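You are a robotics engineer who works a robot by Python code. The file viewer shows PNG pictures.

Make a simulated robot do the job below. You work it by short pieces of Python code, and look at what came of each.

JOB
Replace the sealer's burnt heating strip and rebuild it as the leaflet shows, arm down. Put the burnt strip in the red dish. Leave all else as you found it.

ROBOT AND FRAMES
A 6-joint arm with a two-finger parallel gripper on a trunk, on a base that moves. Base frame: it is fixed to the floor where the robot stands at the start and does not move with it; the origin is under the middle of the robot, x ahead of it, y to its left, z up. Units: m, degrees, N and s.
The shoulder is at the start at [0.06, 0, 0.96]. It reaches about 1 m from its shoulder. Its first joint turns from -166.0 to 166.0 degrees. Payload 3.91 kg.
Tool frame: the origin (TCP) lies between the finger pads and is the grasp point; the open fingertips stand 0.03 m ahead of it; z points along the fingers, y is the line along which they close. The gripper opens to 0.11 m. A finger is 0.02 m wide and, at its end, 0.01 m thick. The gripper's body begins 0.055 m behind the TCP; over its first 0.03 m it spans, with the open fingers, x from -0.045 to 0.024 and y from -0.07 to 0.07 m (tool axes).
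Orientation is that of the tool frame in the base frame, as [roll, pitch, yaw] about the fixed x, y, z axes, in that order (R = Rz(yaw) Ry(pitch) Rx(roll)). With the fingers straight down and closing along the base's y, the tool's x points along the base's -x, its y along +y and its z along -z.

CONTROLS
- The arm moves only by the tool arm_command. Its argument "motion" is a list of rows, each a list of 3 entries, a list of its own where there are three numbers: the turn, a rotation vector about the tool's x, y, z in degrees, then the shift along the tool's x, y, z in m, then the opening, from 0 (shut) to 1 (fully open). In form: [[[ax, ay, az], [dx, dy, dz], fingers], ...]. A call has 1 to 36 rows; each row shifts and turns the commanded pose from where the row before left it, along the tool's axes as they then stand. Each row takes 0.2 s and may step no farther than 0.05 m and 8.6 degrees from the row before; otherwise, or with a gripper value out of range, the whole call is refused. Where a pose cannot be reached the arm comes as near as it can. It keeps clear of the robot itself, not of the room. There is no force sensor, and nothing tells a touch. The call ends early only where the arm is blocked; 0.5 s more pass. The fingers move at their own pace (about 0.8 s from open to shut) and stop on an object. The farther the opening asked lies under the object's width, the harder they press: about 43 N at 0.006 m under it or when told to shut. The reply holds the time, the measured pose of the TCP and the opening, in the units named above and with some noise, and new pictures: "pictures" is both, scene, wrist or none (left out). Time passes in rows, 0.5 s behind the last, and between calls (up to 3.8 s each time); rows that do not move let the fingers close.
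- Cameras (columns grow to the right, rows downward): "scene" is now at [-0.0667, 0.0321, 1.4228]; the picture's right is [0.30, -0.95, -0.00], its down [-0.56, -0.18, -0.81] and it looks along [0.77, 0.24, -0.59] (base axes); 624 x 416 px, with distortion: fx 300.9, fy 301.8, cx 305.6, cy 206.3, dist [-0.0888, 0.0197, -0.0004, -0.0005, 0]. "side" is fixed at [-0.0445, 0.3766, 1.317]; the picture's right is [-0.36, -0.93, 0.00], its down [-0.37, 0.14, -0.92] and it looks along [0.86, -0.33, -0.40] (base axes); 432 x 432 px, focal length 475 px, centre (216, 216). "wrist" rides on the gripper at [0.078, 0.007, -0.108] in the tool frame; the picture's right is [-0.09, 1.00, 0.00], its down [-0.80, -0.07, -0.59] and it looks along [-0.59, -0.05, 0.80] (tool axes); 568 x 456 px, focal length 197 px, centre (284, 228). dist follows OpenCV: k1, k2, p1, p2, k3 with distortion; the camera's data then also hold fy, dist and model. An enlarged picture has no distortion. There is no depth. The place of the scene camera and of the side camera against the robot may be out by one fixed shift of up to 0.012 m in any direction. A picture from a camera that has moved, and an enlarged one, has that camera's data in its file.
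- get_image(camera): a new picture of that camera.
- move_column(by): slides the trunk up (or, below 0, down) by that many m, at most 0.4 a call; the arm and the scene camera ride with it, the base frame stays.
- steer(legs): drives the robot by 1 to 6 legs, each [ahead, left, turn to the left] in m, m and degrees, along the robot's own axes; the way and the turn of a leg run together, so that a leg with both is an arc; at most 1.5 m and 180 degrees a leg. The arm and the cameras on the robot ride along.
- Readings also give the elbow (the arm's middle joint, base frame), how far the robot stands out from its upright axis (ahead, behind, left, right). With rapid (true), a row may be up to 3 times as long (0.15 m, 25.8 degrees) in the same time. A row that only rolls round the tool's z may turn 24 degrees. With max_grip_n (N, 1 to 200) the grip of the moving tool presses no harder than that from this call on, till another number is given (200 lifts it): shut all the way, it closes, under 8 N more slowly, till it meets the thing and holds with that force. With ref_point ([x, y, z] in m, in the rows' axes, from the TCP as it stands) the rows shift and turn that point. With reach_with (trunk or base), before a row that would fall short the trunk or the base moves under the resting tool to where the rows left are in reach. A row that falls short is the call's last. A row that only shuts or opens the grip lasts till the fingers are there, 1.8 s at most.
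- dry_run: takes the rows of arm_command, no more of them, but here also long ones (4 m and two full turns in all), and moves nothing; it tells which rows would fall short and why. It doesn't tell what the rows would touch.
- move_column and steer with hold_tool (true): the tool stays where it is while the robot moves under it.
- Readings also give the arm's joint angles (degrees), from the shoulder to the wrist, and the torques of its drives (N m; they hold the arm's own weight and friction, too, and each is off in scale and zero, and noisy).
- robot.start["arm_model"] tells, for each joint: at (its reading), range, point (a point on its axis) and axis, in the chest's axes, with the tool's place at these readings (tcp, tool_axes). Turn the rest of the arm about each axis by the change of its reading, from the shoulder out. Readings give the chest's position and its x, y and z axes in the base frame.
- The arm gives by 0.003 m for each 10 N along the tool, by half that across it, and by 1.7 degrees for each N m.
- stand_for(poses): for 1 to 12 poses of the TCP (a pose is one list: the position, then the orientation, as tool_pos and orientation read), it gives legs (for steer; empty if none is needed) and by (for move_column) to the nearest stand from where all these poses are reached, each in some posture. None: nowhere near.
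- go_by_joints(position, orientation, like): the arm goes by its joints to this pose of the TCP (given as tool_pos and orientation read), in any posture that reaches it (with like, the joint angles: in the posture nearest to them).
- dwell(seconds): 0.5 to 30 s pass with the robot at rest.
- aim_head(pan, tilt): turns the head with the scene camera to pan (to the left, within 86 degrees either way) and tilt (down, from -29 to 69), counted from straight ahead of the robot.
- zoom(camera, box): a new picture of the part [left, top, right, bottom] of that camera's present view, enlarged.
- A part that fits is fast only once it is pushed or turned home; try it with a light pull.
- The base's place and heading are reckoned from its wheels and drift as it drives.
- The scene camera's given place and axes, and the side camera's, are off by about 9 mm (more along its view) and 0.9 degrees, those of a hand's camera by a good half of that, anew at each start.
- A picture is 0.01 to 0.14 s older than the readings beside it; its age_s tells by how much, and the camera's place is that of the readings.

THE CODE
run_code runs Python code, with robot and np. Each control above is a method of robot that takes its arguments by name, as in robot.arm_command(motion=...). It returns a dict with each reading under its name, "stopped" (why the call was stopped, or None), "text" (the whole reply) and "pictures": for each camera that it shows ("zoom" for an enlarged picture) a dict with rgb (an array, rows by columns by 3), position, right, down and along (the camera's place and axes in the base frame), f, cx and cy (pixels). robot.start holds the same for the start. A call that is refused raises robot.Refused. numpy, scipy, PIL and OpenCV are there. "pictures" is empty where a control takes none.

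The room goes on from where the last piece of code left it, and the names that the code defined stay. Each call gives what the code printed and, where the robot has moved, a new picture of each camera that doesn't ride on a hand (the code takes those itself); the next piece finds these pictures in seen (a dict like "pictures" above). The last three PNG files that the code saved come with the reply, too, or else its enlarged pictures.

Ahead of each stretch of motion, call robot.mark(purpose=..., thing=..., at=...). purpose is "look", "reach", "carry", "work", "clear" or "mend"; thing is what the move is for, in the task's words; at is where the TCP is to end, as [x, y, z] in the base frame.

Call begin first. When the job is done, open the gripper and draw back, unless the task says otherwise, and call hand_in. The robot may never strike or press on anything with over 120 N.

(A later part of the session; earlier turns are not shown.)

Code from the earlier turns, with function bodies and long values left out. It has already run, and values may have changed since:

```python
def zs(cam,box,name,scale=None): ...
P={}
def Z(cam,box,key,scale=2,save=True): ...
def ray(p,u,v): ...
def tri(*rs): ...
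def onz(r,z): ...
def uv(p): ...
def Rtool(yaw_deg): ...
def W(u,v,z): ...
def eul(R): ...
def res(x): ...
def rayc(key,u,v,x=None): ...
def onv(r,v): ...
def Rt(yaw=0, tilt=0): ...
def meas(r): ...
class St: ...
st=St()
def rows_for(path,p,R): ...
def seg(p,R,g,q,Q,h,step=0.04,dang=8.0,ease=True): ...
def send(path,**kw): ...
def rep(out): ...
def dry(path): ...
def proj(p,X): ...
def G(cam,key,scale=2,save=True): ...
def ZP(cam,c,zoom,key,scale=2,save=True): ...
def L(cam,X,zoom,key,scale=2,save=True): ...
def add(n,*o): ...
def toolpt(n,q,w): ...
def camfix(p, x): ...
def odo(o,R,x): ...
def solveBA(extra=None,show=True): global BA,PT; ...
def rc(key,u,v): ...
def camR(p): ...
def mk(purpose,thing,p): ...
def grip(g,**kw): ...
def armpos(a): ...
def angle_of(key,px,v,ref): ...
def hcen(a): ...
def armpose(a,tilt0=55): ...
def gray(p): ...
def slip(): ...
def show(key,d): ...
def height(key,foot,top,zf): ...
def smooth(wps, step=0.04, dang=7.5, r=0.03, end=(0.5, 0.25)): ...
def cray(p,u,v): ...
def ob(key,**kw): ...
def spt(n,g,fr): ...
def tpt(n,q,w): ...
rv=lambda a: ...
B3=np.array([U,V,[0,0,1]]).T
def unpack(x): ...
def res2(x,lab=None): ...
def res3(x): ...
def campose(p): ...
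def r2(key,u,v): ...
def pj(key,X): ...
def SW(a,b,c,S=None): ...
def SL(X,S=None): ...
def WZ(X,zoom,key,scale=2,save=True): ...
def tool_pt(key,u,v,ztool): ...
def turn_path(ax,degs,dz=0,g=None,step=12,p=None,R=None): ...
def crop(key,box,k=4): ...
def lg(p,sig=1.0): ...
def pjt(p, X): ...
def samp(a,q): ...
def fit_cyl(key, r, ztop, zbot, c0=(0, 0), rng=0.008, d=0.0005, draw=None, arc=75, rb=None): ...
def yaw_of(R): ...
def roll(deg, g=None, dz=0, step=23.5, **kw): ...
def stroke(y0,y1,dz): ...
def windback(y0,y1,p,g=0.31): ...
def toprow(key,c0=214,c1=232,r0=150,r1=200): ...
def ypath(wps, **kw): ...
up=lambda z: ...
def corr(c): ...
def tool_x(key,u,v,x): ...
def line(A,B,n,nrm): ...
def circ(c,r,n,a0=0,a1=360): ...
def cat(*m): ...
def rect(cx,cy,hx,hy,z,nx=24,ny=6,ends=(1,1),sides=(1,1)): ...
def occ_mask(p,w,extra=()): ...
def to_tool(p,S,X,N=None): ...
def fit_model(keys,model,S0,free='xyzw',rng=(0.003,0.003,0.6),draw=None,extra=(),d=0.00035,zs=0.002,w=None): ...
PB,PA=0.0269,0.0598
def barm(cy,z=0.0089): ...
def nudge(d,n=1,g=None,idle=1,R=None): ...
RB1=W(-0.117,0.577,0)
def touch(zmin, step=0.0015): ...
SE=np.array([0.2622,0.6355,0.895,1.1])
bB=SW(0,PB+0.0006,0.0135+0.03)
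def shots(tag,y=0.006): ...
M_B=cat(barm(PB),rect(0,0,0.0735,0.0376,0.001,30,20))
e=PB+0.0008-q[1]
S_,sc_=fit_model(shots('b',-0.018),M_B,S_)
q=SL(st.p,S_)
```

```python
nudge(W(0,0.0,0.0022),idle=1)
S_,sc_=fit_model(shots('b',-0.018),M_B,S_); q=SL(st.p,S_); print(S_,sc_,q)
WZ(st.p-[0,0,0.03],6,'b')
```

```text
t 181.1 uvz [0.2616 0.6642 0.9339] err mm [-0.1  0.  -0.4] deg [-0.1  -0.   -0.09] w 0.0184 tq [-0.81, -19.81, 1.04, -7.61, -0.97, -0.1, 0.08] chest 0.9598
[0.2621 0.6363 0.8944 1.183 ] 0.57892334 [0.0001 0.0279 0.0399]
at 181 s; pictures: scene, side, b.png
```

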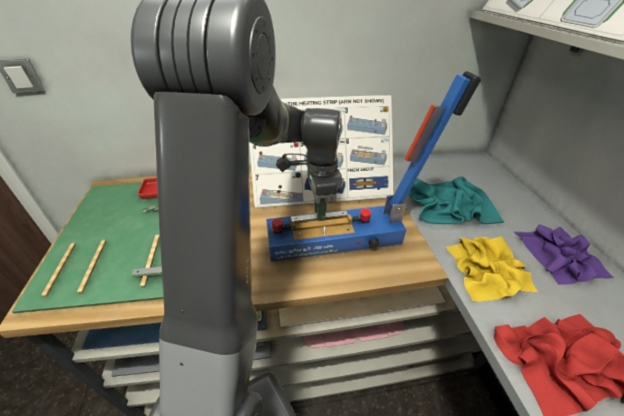

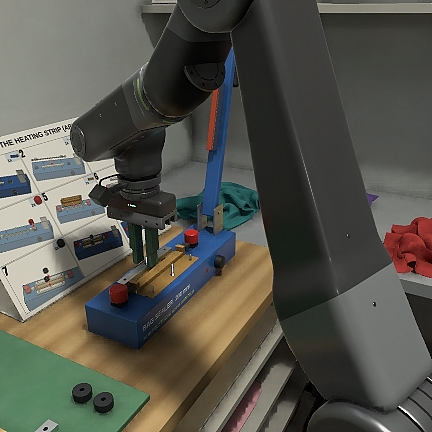

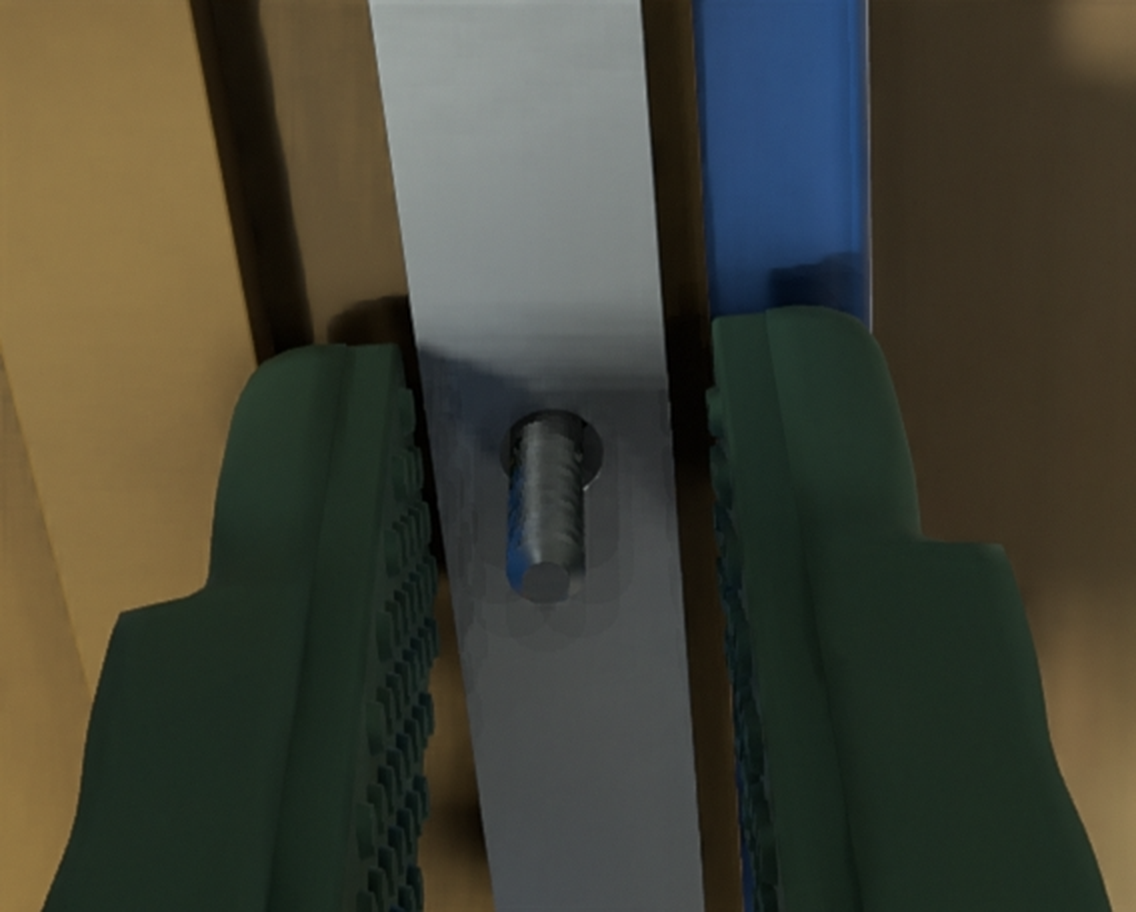

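```python
p=st.p.copy()
send([(p+W(0,0.0003,-z),st.R,st.g) for z in (0.0008,0.002,0.0033,0.0045,0.0045)])
S_,sc_=fit_model(shots('b',-0.018),M_B,S_); q=SL(st.p,S_); print(S_,sc_,q)
WZ(st.p-[0,0,0.03],6,'b')
```

```text
t 182.2 uvz [0.2594 0.6644 0.9342] err mm [-2.3 -0.1  4.4] deg [-0.1  -0.1  -0.09] w 0.0185 tq [-0.92, -15.15, 1.03, -5.05, -0.28, 0.05, 0.07] chest 0.96
[0.2624 0.6367 0.897  1.2386] 0.44089302 [-0.0001  0.0278  0.0328]
at 182 s; pictures: scene, side, b.png
```

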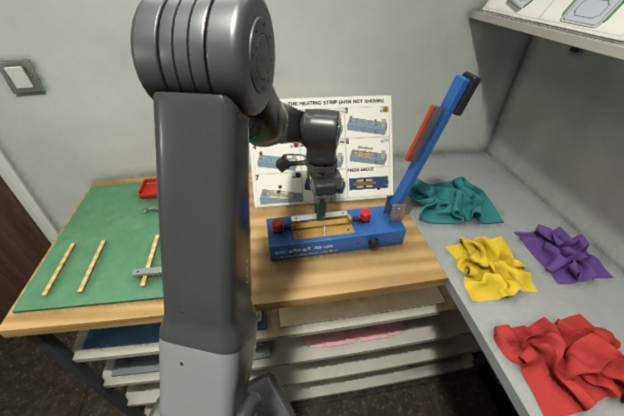

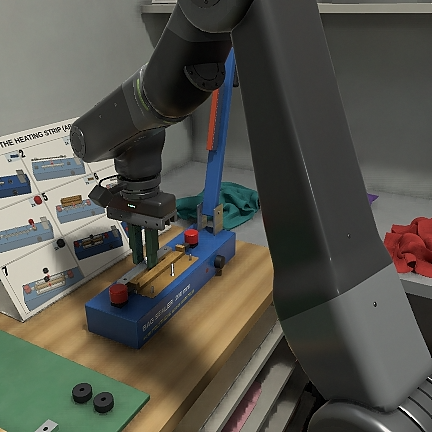

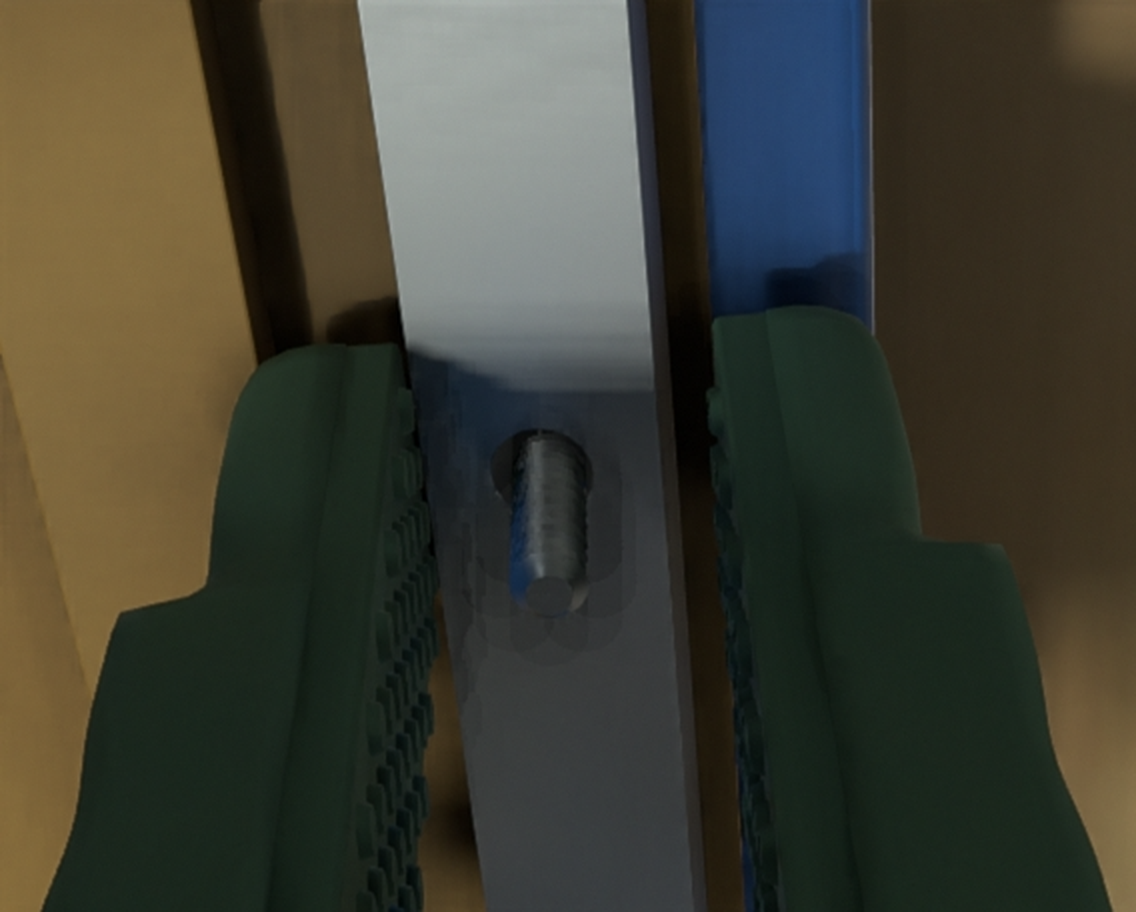

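```python
L('side',st.p-up(0.028),6,'a')
L('scene',st.p-up(0.028),6,'b')
WZ(st.p+st.R@np.array([0.045,-0.005,0.03]),4,'c')
```

```text
at 182 s; pictures: a.png, b.png, c.png
```

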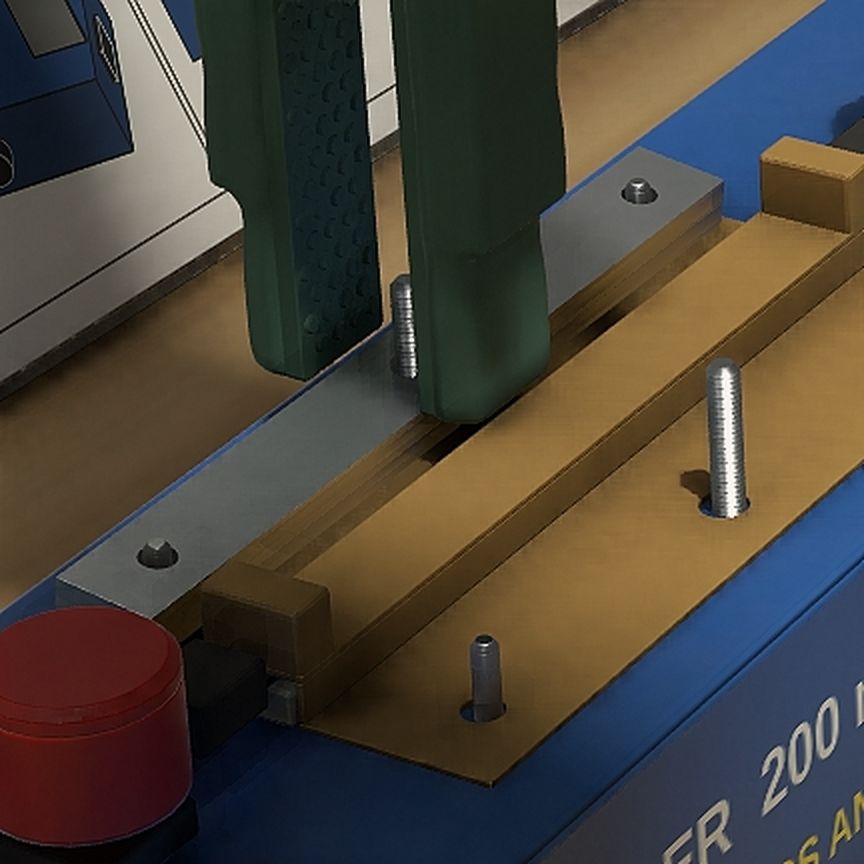

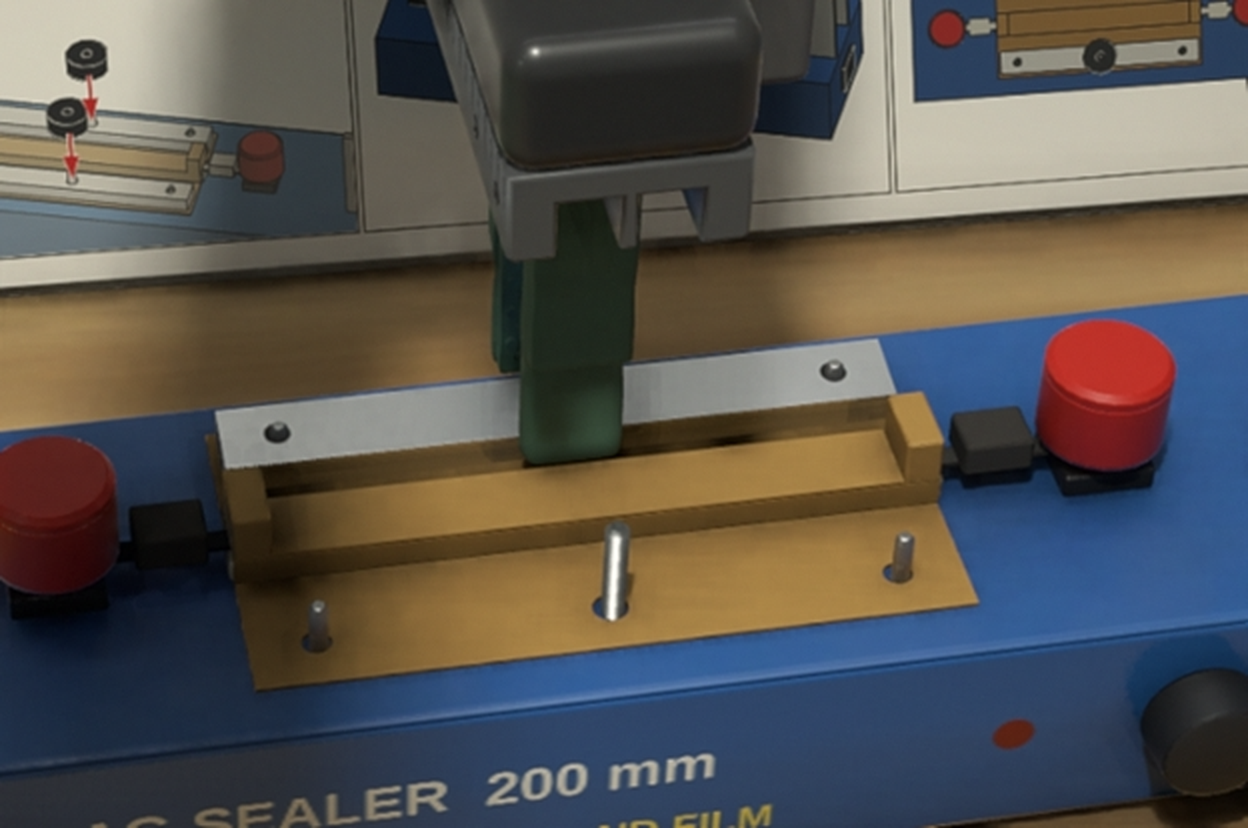

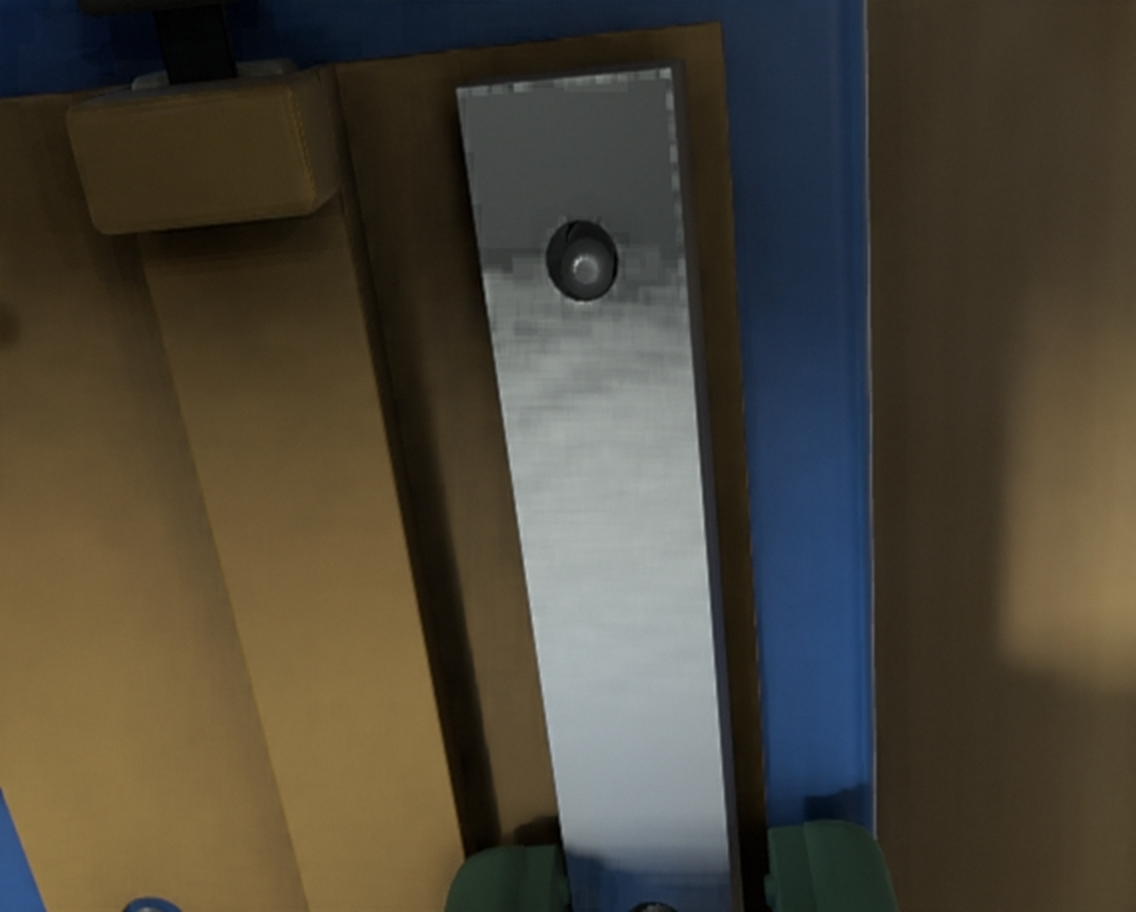

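```python
def Rlean(th,yaw): 
    ax=B3@rv([0,0,np.radians(yaw)])@np.array([1.,0,0]); return rv(-ax*np.radians(th))@Rt(yaw)   # th>0: top leans to +v
Eoff=np.array([0,-0.00925,0.03])
def poseE(S,y,z,th,x=0.0):
    R=Rlean(th,1.15); return SW(x,y,z,S)-R@Eoff,R
SB=np.array([0.2624,0.6363,0.8947,1.2])
mk('mend',"the back clamp bar",SW(0,PB,0.034,SB))
p1,R1=poseE(SB,PB-0.008-0.0012,0.0115,8)
send([(st.p+up(0.004),st.R,st.g),(st.p+up(0.0065),st.R,st.g),(p1+up(0.001),R1,st.g),(p1,R1,st.g),(p1,R1,st.g)])
M_cov=rect(0,0,0.0735,0.0376,0.001,30,20)
ks=shots('b',-0.018)
Sb,sc_=fit_model(ks,barm(PB),SB,free='xywz',zs=0.001); print('bar',Sb,sc_,'E',SL(st.p+st.R@Eoff,Sb))
Sc,sc_=fit_model(ks,M_cov,SB,free='xywz',zs=0.001); print('cover',Sc,sc_,'E',SL(st.p+st.R@Eoff,Sc))
WZ(st.p+st.R@np.array([0,0,0.03]),6,'b')
L('side',st.p-up(0.028),6,'a')
```

```text
t 183.6 uvz [0.2596 0.6665 0.9356] err mm [-2.2 -0.8  1. ] deg [-0.3  -0.21 -0.24] w 0.0184 tq [-0.33, -20.78, 0.98, -7.75, -1.05, 0.05, -0.02] chest 0.9599
bar [0.2639 0.6358 0.8939 1.2658] 0.606382 E [-0.0014  0.0182  0.0123]
cover [0.2639 0.6362 0.8946 1.2927] 0.45689264 E [-0.0015  0.0178  0.0116]
at 184 s; pictures: scene, side, b.png, a.png
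```

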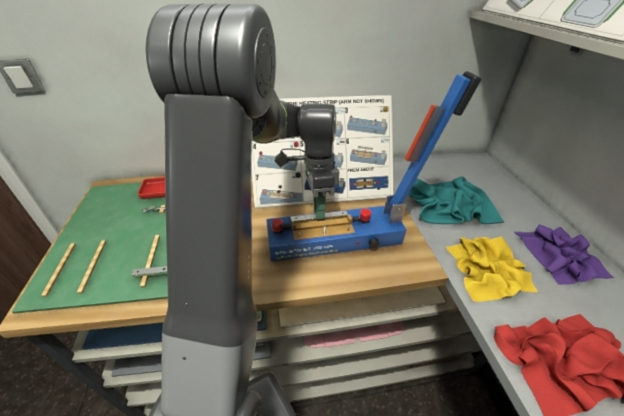

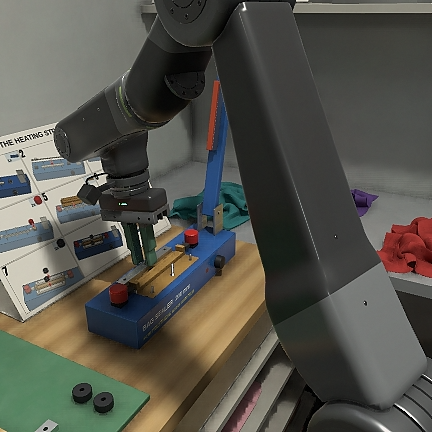

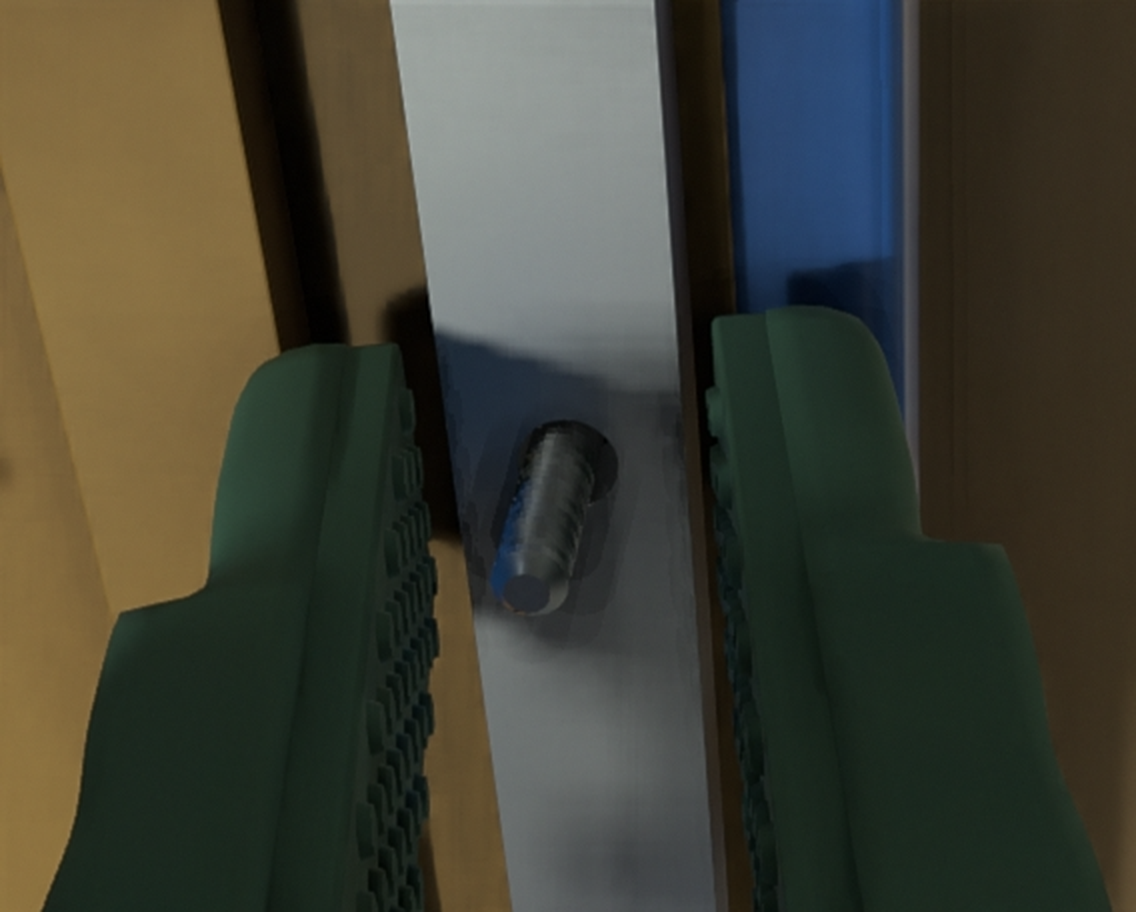

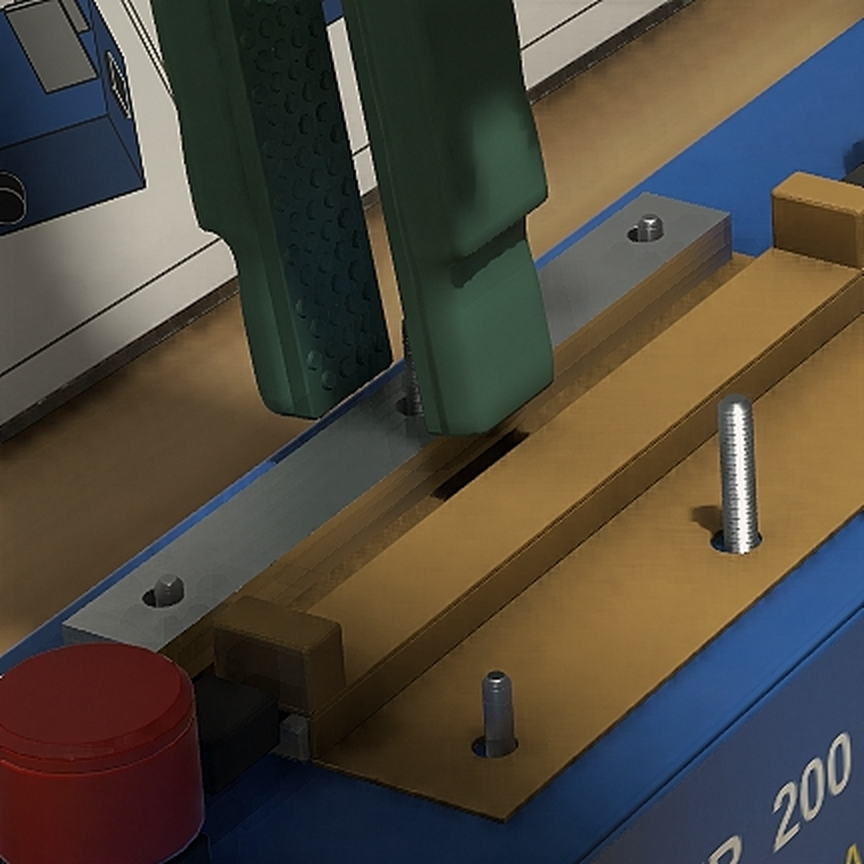

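```python
p=st.p.copy()
send([(p+W(0.0005,-0.0003,-0.002),st.R,st.g),(p+W(0.001,-0.0003,-0.0042),st.R,st.g),(p+W(0.001,-0.0003,-0.0042),st.R,st.g)])
def chk():
    global Sb,Sc
    ks=shots('b',-0.018)
    Sb,sc_=fit_model(ks,barm(PB),Sb,free='xywz',zs=0.001); print('bar',Sb,sc_,'E',SL(st.p+st.R@Eoff,Sb))
    Sc,sc_=fit_model(ks,M_cov,Sc,free='xywz',zs=0.001); print('cover',Sc,sc_,'E',SL(st.p+st.R@Eoff,Sc))
chk()
WZ(st.p+st.R@np.array([0,0,0.03]),6,'b')
L('side',st.p-up(0.028),6,'a')
```

```text
t 184.2 uvz [0.2611 0.6668 0.93  ] err mm [-1.6 -0.2 -0.4] deg [-0.3  -0.21 -0.24] w 0.0184 tq [-0.67, -20.5, 0.96, -7.8, -0.99, 0.26, 0.06] chest 0.9599
bar [0.263  0.636  0.8946 1.2503] 0.60046047 E [0.0005 0.0177 0.0074]
cover [0.263  0.6363 0.895  1.2788] 0.46920782 E [0.0004 0.0174 0.007 ]
at 184 s; pictures: scene, side, b.png, a.png
```

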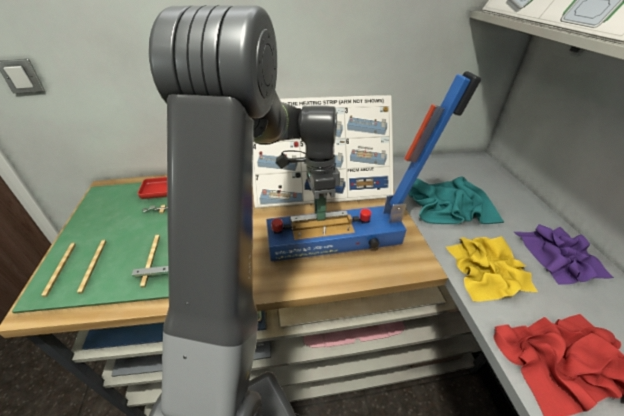

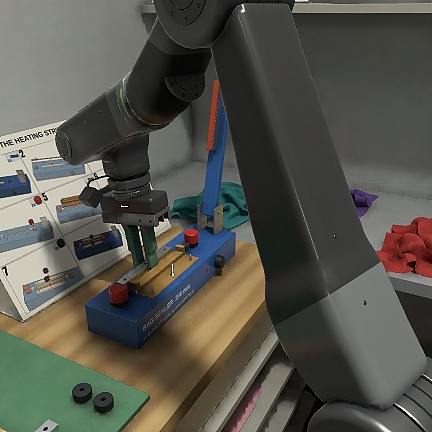

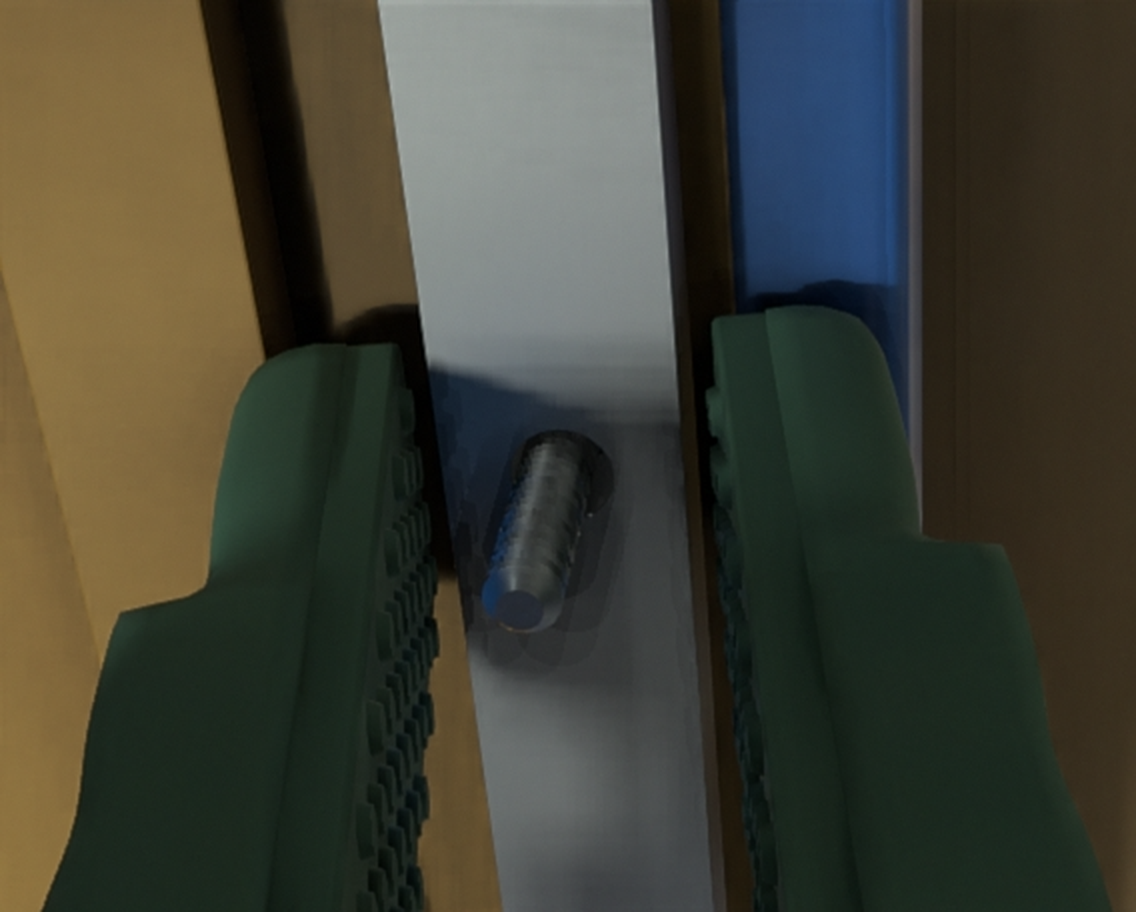

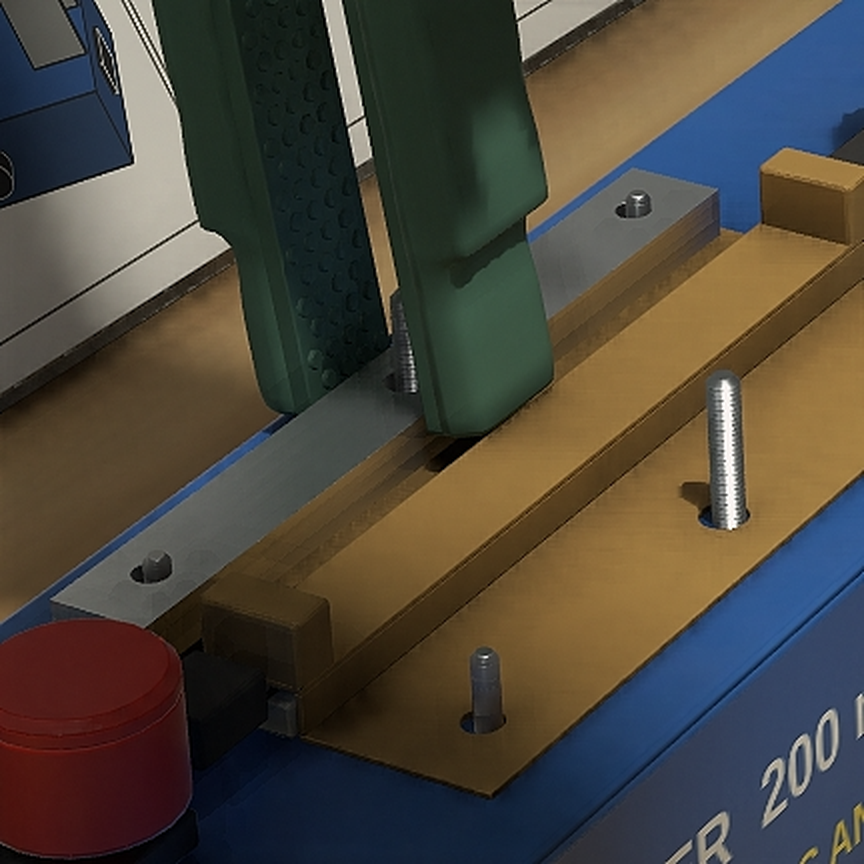

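```python
send([poseE(Sb,y,z,th)+(st.g,) for y,z,th in [(0.0191,0.0074,8),(0.0192,0.0074,8),(0.0192,0.0064,7),(0.0191,0.0055,5),(0.019,0.0048,3),(0.0189,0.0042,1.2),(0.0188,0.004,0),(0.0188,0.004,0)]])
chk()
WZ(st.p+st.R@np.array([0,0,0.03]),6,'b')
L('side',st.p-up(0.028),6,'a')
```

```text
t 186.0 uvz [0.2622 0.6638 0.9287] err mm [-0.2 -0.2  0.1] deg [-0.2   0.1  -0.24] w 0.0184 tq [-0.34, -19.02, 0.98, -7.94, -0.96, 0.02, 0.01] chest 0.9599
bar [0.262  0.6363 0.8951 1.1599] 0.6920953 E [0.0009 0.0185 0.0035]
cover [0.2621 0.6363 0.8953 1.1529] 0.45958796 E [0.0008 0.0184 0.0034]
at 186 s; pictures: scene, side, b.png, a.png
```

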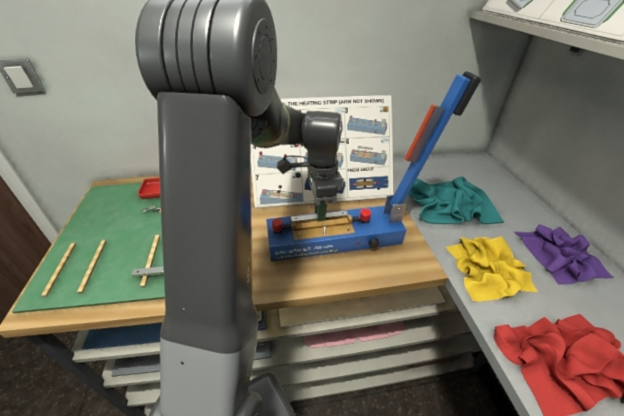

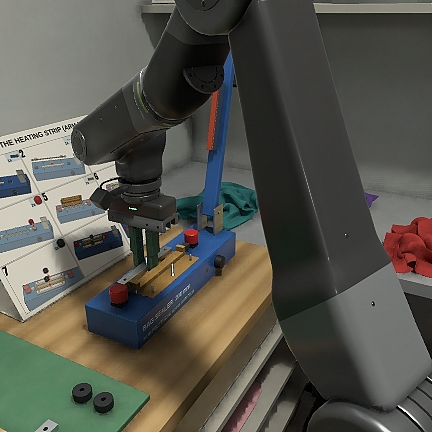

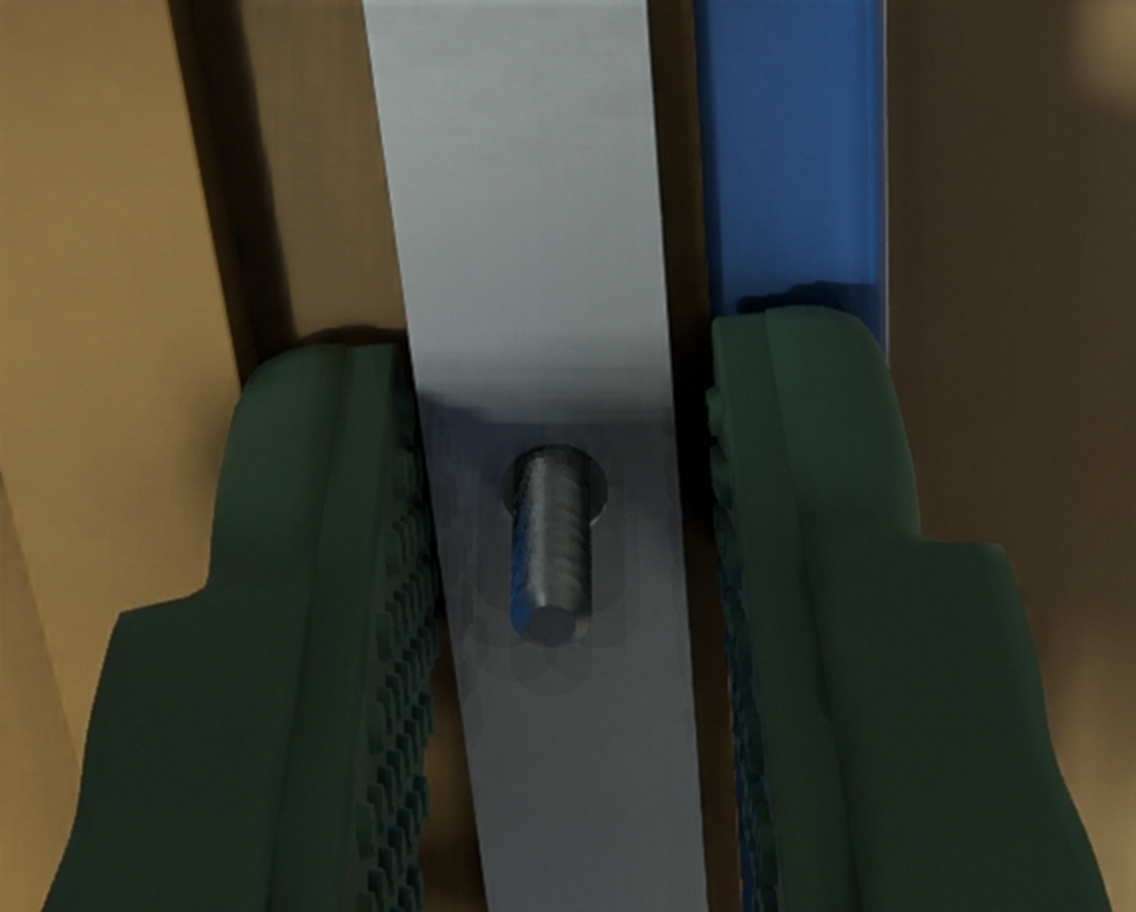

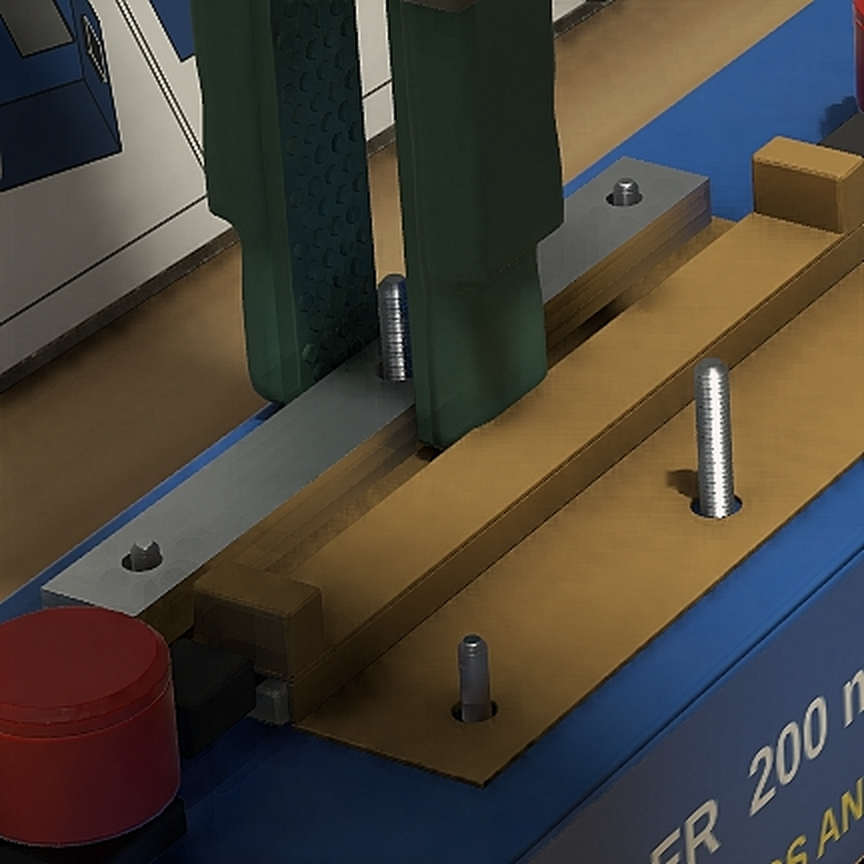

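```python
send([(st.p+W(0,-0.0006,0),st.R,0)],max_grip_n=20); grip(0)
RB2=W(-0.117,0.655,0)
mk('carry',"the back clamp bar",RB2+up(0.889))
p=st.p.copy()
send([(p+up(z),st.R,0) for z in (0.002,0.005,0.009,0.014,0.02,0.026,0.026)])
shots('bBup',-0.018)
WZ(st.p+st.R@np.array([0.02,0,0.03]),2.2,'a')
assert abs(st.last['gripper_width']-0.0156)<0.001
st.yaw=1.15
send(ypath([(st.p+up(0.04),1.1,0),(RB2+up(0.99),0,0),(RB2+up(0.897),0,0)],r=[0.02,0.05])+[(RB2+up(z),Rt(0),0) for z in (0.894,0.8915,0.8905,0.8905)])
print(touch(0.8855),st.p[2])
WZ(st.p+st.R@np.array([0.02,0,0.03]),2.2,'b')
```

```text
t 186.9 uvz [0.2625 0.6617 0.9283] err mm [ 0.1 -1.7 -0.3] deg [-0.   -0.   -0.14] w 0.016 tq [-0.46, -20.04, 0.99, -7.89, -1.03, 0.02, 0.03] chest 0.9599
t 187.2 uvz [0.2625 0.6617 0.9283] err mm [ 0.1 -1.7 -0.3] deg [-0.   -0.   -0.14] w 0.0159 tq [-0.41, -19.66, 0.96, -8.09, -1.05, 0.01, 0.02] chest 0.9599
t 188.8 uvz [0.2624 0.665  0.9529] err mm [-0.   1.6 -1.7] deg [-0.    0.1  -0.14] w 0.0159 tq [-0.12, -19.33, 1.0, -8.49, -1.05, 0.08, 0.0] chest 0.9599
t 193.3 uvz [-0.1187  0.6549  0.8889] err mm [-1.7 -0.1 -1.6] deg [-0.2  -0.1   0.01] w 0.0159 tq [-0.11, -18.74, 0.96, -6.84, -0.92, -0.08, -0.01] chest 0.96
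t 193.7 uvz [-0.1186  0.6548  0.8886] err mm [-1.6 -0.2 -0.4] deg [-0.1  -0.1   0.11] w 0.0159 tq [-0.27, -15.93, 1.02, -5.49, -0.94, -0.02, 0.1] chest 0.9601
True 0.889
at 194 s; pictures: scene, side, a.png, b.png
```

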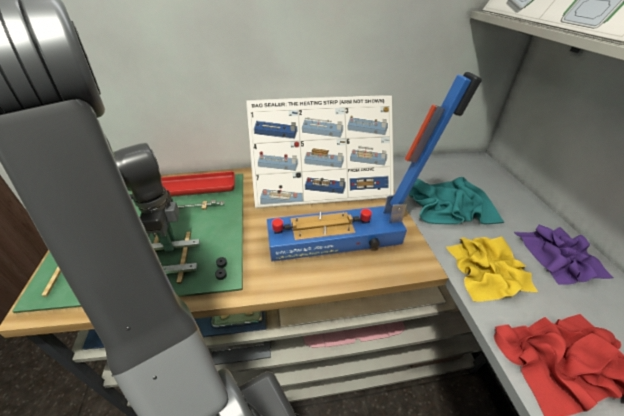

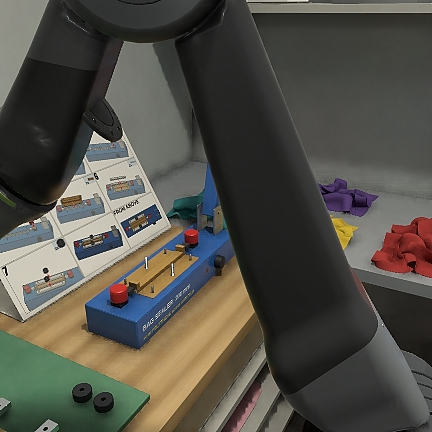

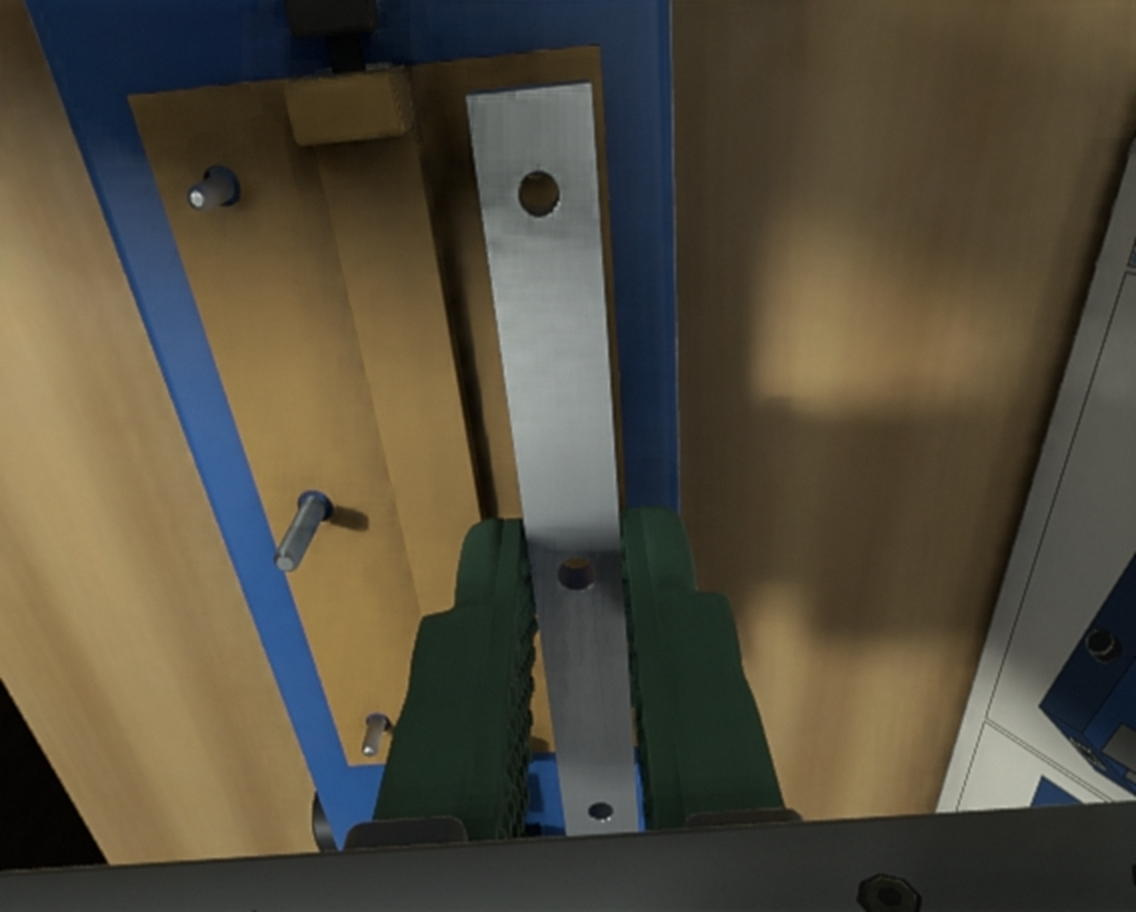

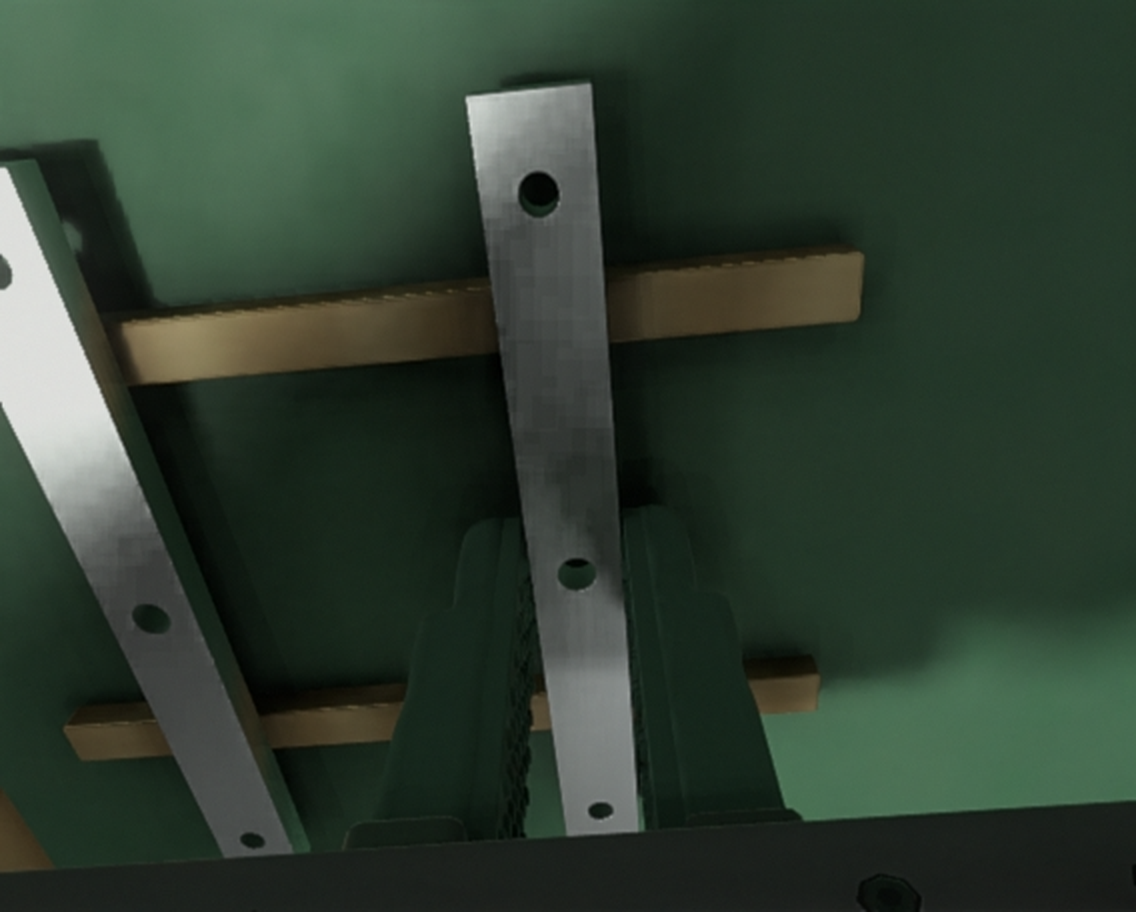

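```python
mk('clear',"the back clamp bar",RB2+up(0.93))
send([(RB2+up(0.8898),st.R,0)]); grip(0.26)
shots('pk_bB')
SE=np.array([0.2625,0.6360,0.895,1.15])
cv_=SW(0,0,0.029+0.03)
mk('reach',"the cover",cv_-up(0.0255))
send(ypath([(RB2+up(0.99),0,0.26),(cv_+W(-0.06,0,0.036),1.15,0.195),(cv_+up(0.03),1.15,0.195),(cv_,1.15,0.195)],r=[0.05,0.02,0.02])+[(cv_,Rt(1.15),0.195)])
def shots(tag,y=0.0,zoom=3.2,z=0.04):
    WZ(st.p+st.R@np.array([0.048,y,z]),zoom,tag+'1',save=False); WZ(st.p+st.R@np.array([-0.008,y,z]),zoom,tag+'2',save=False)
    for k in (tag+'1',tag+'2'): P[k]['w']=st.last['gripper_width']
    return [tag+'1',tag+'2']
S_,sc_=fit_model(shots('b',z=0.055),M_cov,SE,draw='a.png',zs=0.001); print(S_,sc_,SL(st.p,S_))
```

```text
t 194.1 uvz [-0.1185  0.6547  0.8886] err mm [-1.5 -0.3 -1.2] deg [-0.1  -0.1   0.11] w 0.0159 tq [0.36, -17.91, 0.99, -5.85, -0.82, 0.2, 0.01] chest 0.96
t 194.9 uvz [-0.1181  0.6548  0.8885] err mm [-1.1 -0.2 -1.3] deg [-0.2  -0.1   0.11] w 0.0286 tq [-0.36, -17.96, 1.1, -7.16, -0.91, 0.07, 0.01] chest 0.96
t 199.1 uvz [0.2601 0.6378 0.9539] err mm [-2.4  1.8 -0.1] deg [ 0.1  -0.1  -0.24] w 0.022 tq [-0.54, -18.13, 1.09, -7.78, -1.09, -0.01, 0.05] chest 0.9598
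[0.2626 0.6348 0.8953 1.2876] 0.43119705 [-0.0001  0.0012  0.0587]
at 199 s; pictures: scene, side, a.png
```

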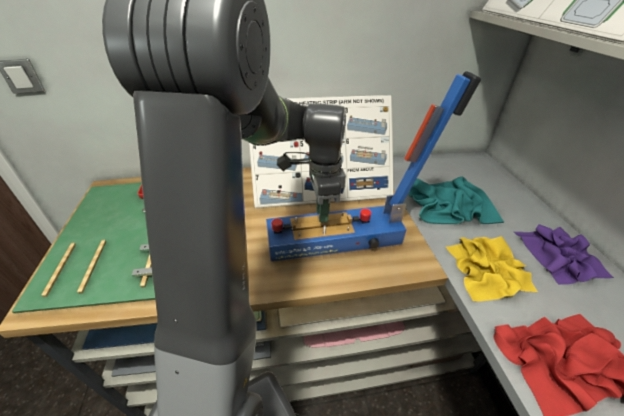

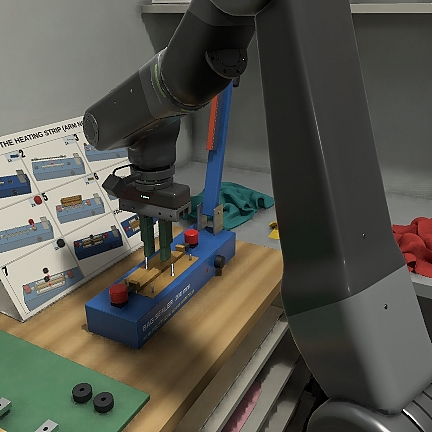

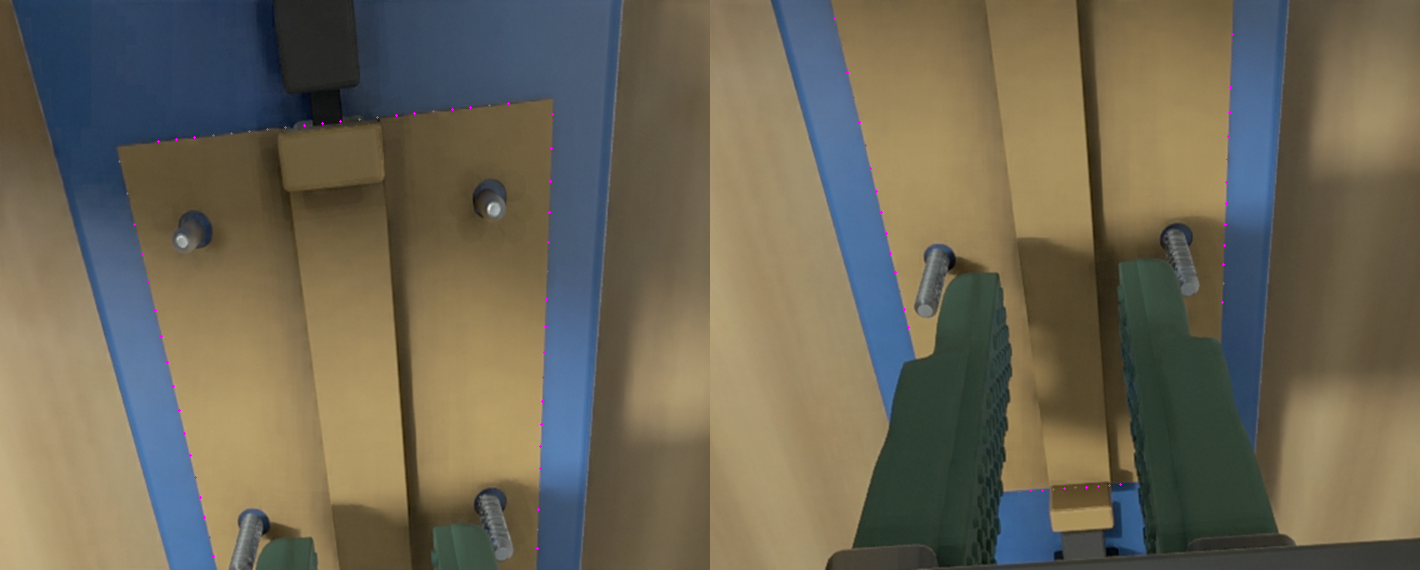

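```python
tg=SW(0,0.0002,0.0335,S_); R_=Rt(1.25)
send([(tg+up(z),R_,st.g) for z in (0.021,0.014,0.008,0.004,0.0015,0,0)])
S_,sc_=fit_model(shots('b',z=0.033),M_cov,S_,zs=0.001); q=SL(st.p,S_); print(S_,sc_,q)
assert abs(q[1])<0.002
send([(st.p+W(0,-q[1]*0.7,0),st.R,0)],max_grip_n=20); grip(0)
RC=W(-0.335,0.622,0)
mk('carry',"the cover",RC+up(0.889))
p=st.p.copy(); cov_g=p.copy()
send([(p+up(z),st.R,0) for z in (0.002,0.005,0.008,0.008)])
WZ(st.p+st.R@np.array([0.02,0,0.03]),2.2,'a')
L('side',st.p-up(0.028),4,'b')
```

```text
t 200.6 uvz [0.2597 0.6354 0.928 ] err mm [-2.9  0.4 -0.8] deg [ 0.1   0.   -0.34] w 0.022 tq [-0.25, -17.95, 1.04, -7.58, -0.96, -0.03, 0.03] chest 0.9598
[0.2631 0.6358 0.8948 1.3256] 0.45935926 [-0.0005 -0.0008  0.0339]
t 201.8 uvz [0.2613 0.6379 0.929 ] err mm [-1.3  2.3  0.2] deg [-0.    0.1   0.06] w 0.016 tq [-0.89, -16.73, 1.0, -6.84, -0.72, 0.06, 0.14] chest 0.9598
t 202.1 uvz [0.2611 0.6379 0.929 ] err mm [-1.5  2.4  0.2] deg [-0.1   0.1   0.06] w 0.0159 tq [-0.4, -16.71, 1.0, -7.21, -0.55, 0.25, -0.07] chest 0.9598
t 203.1 uvz [0.2601 0.6358 0.9368] err mm [-2.6  0.2  0. ] deg [-0.1  -0.   -0.04] w 0.0159 tq [-1.42, -18.68, 1.0, -7.92, -0.65, 0.28, 0.03] chest 0.9598
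at 203 s; pictures: scene, side, a.png, b.png
```

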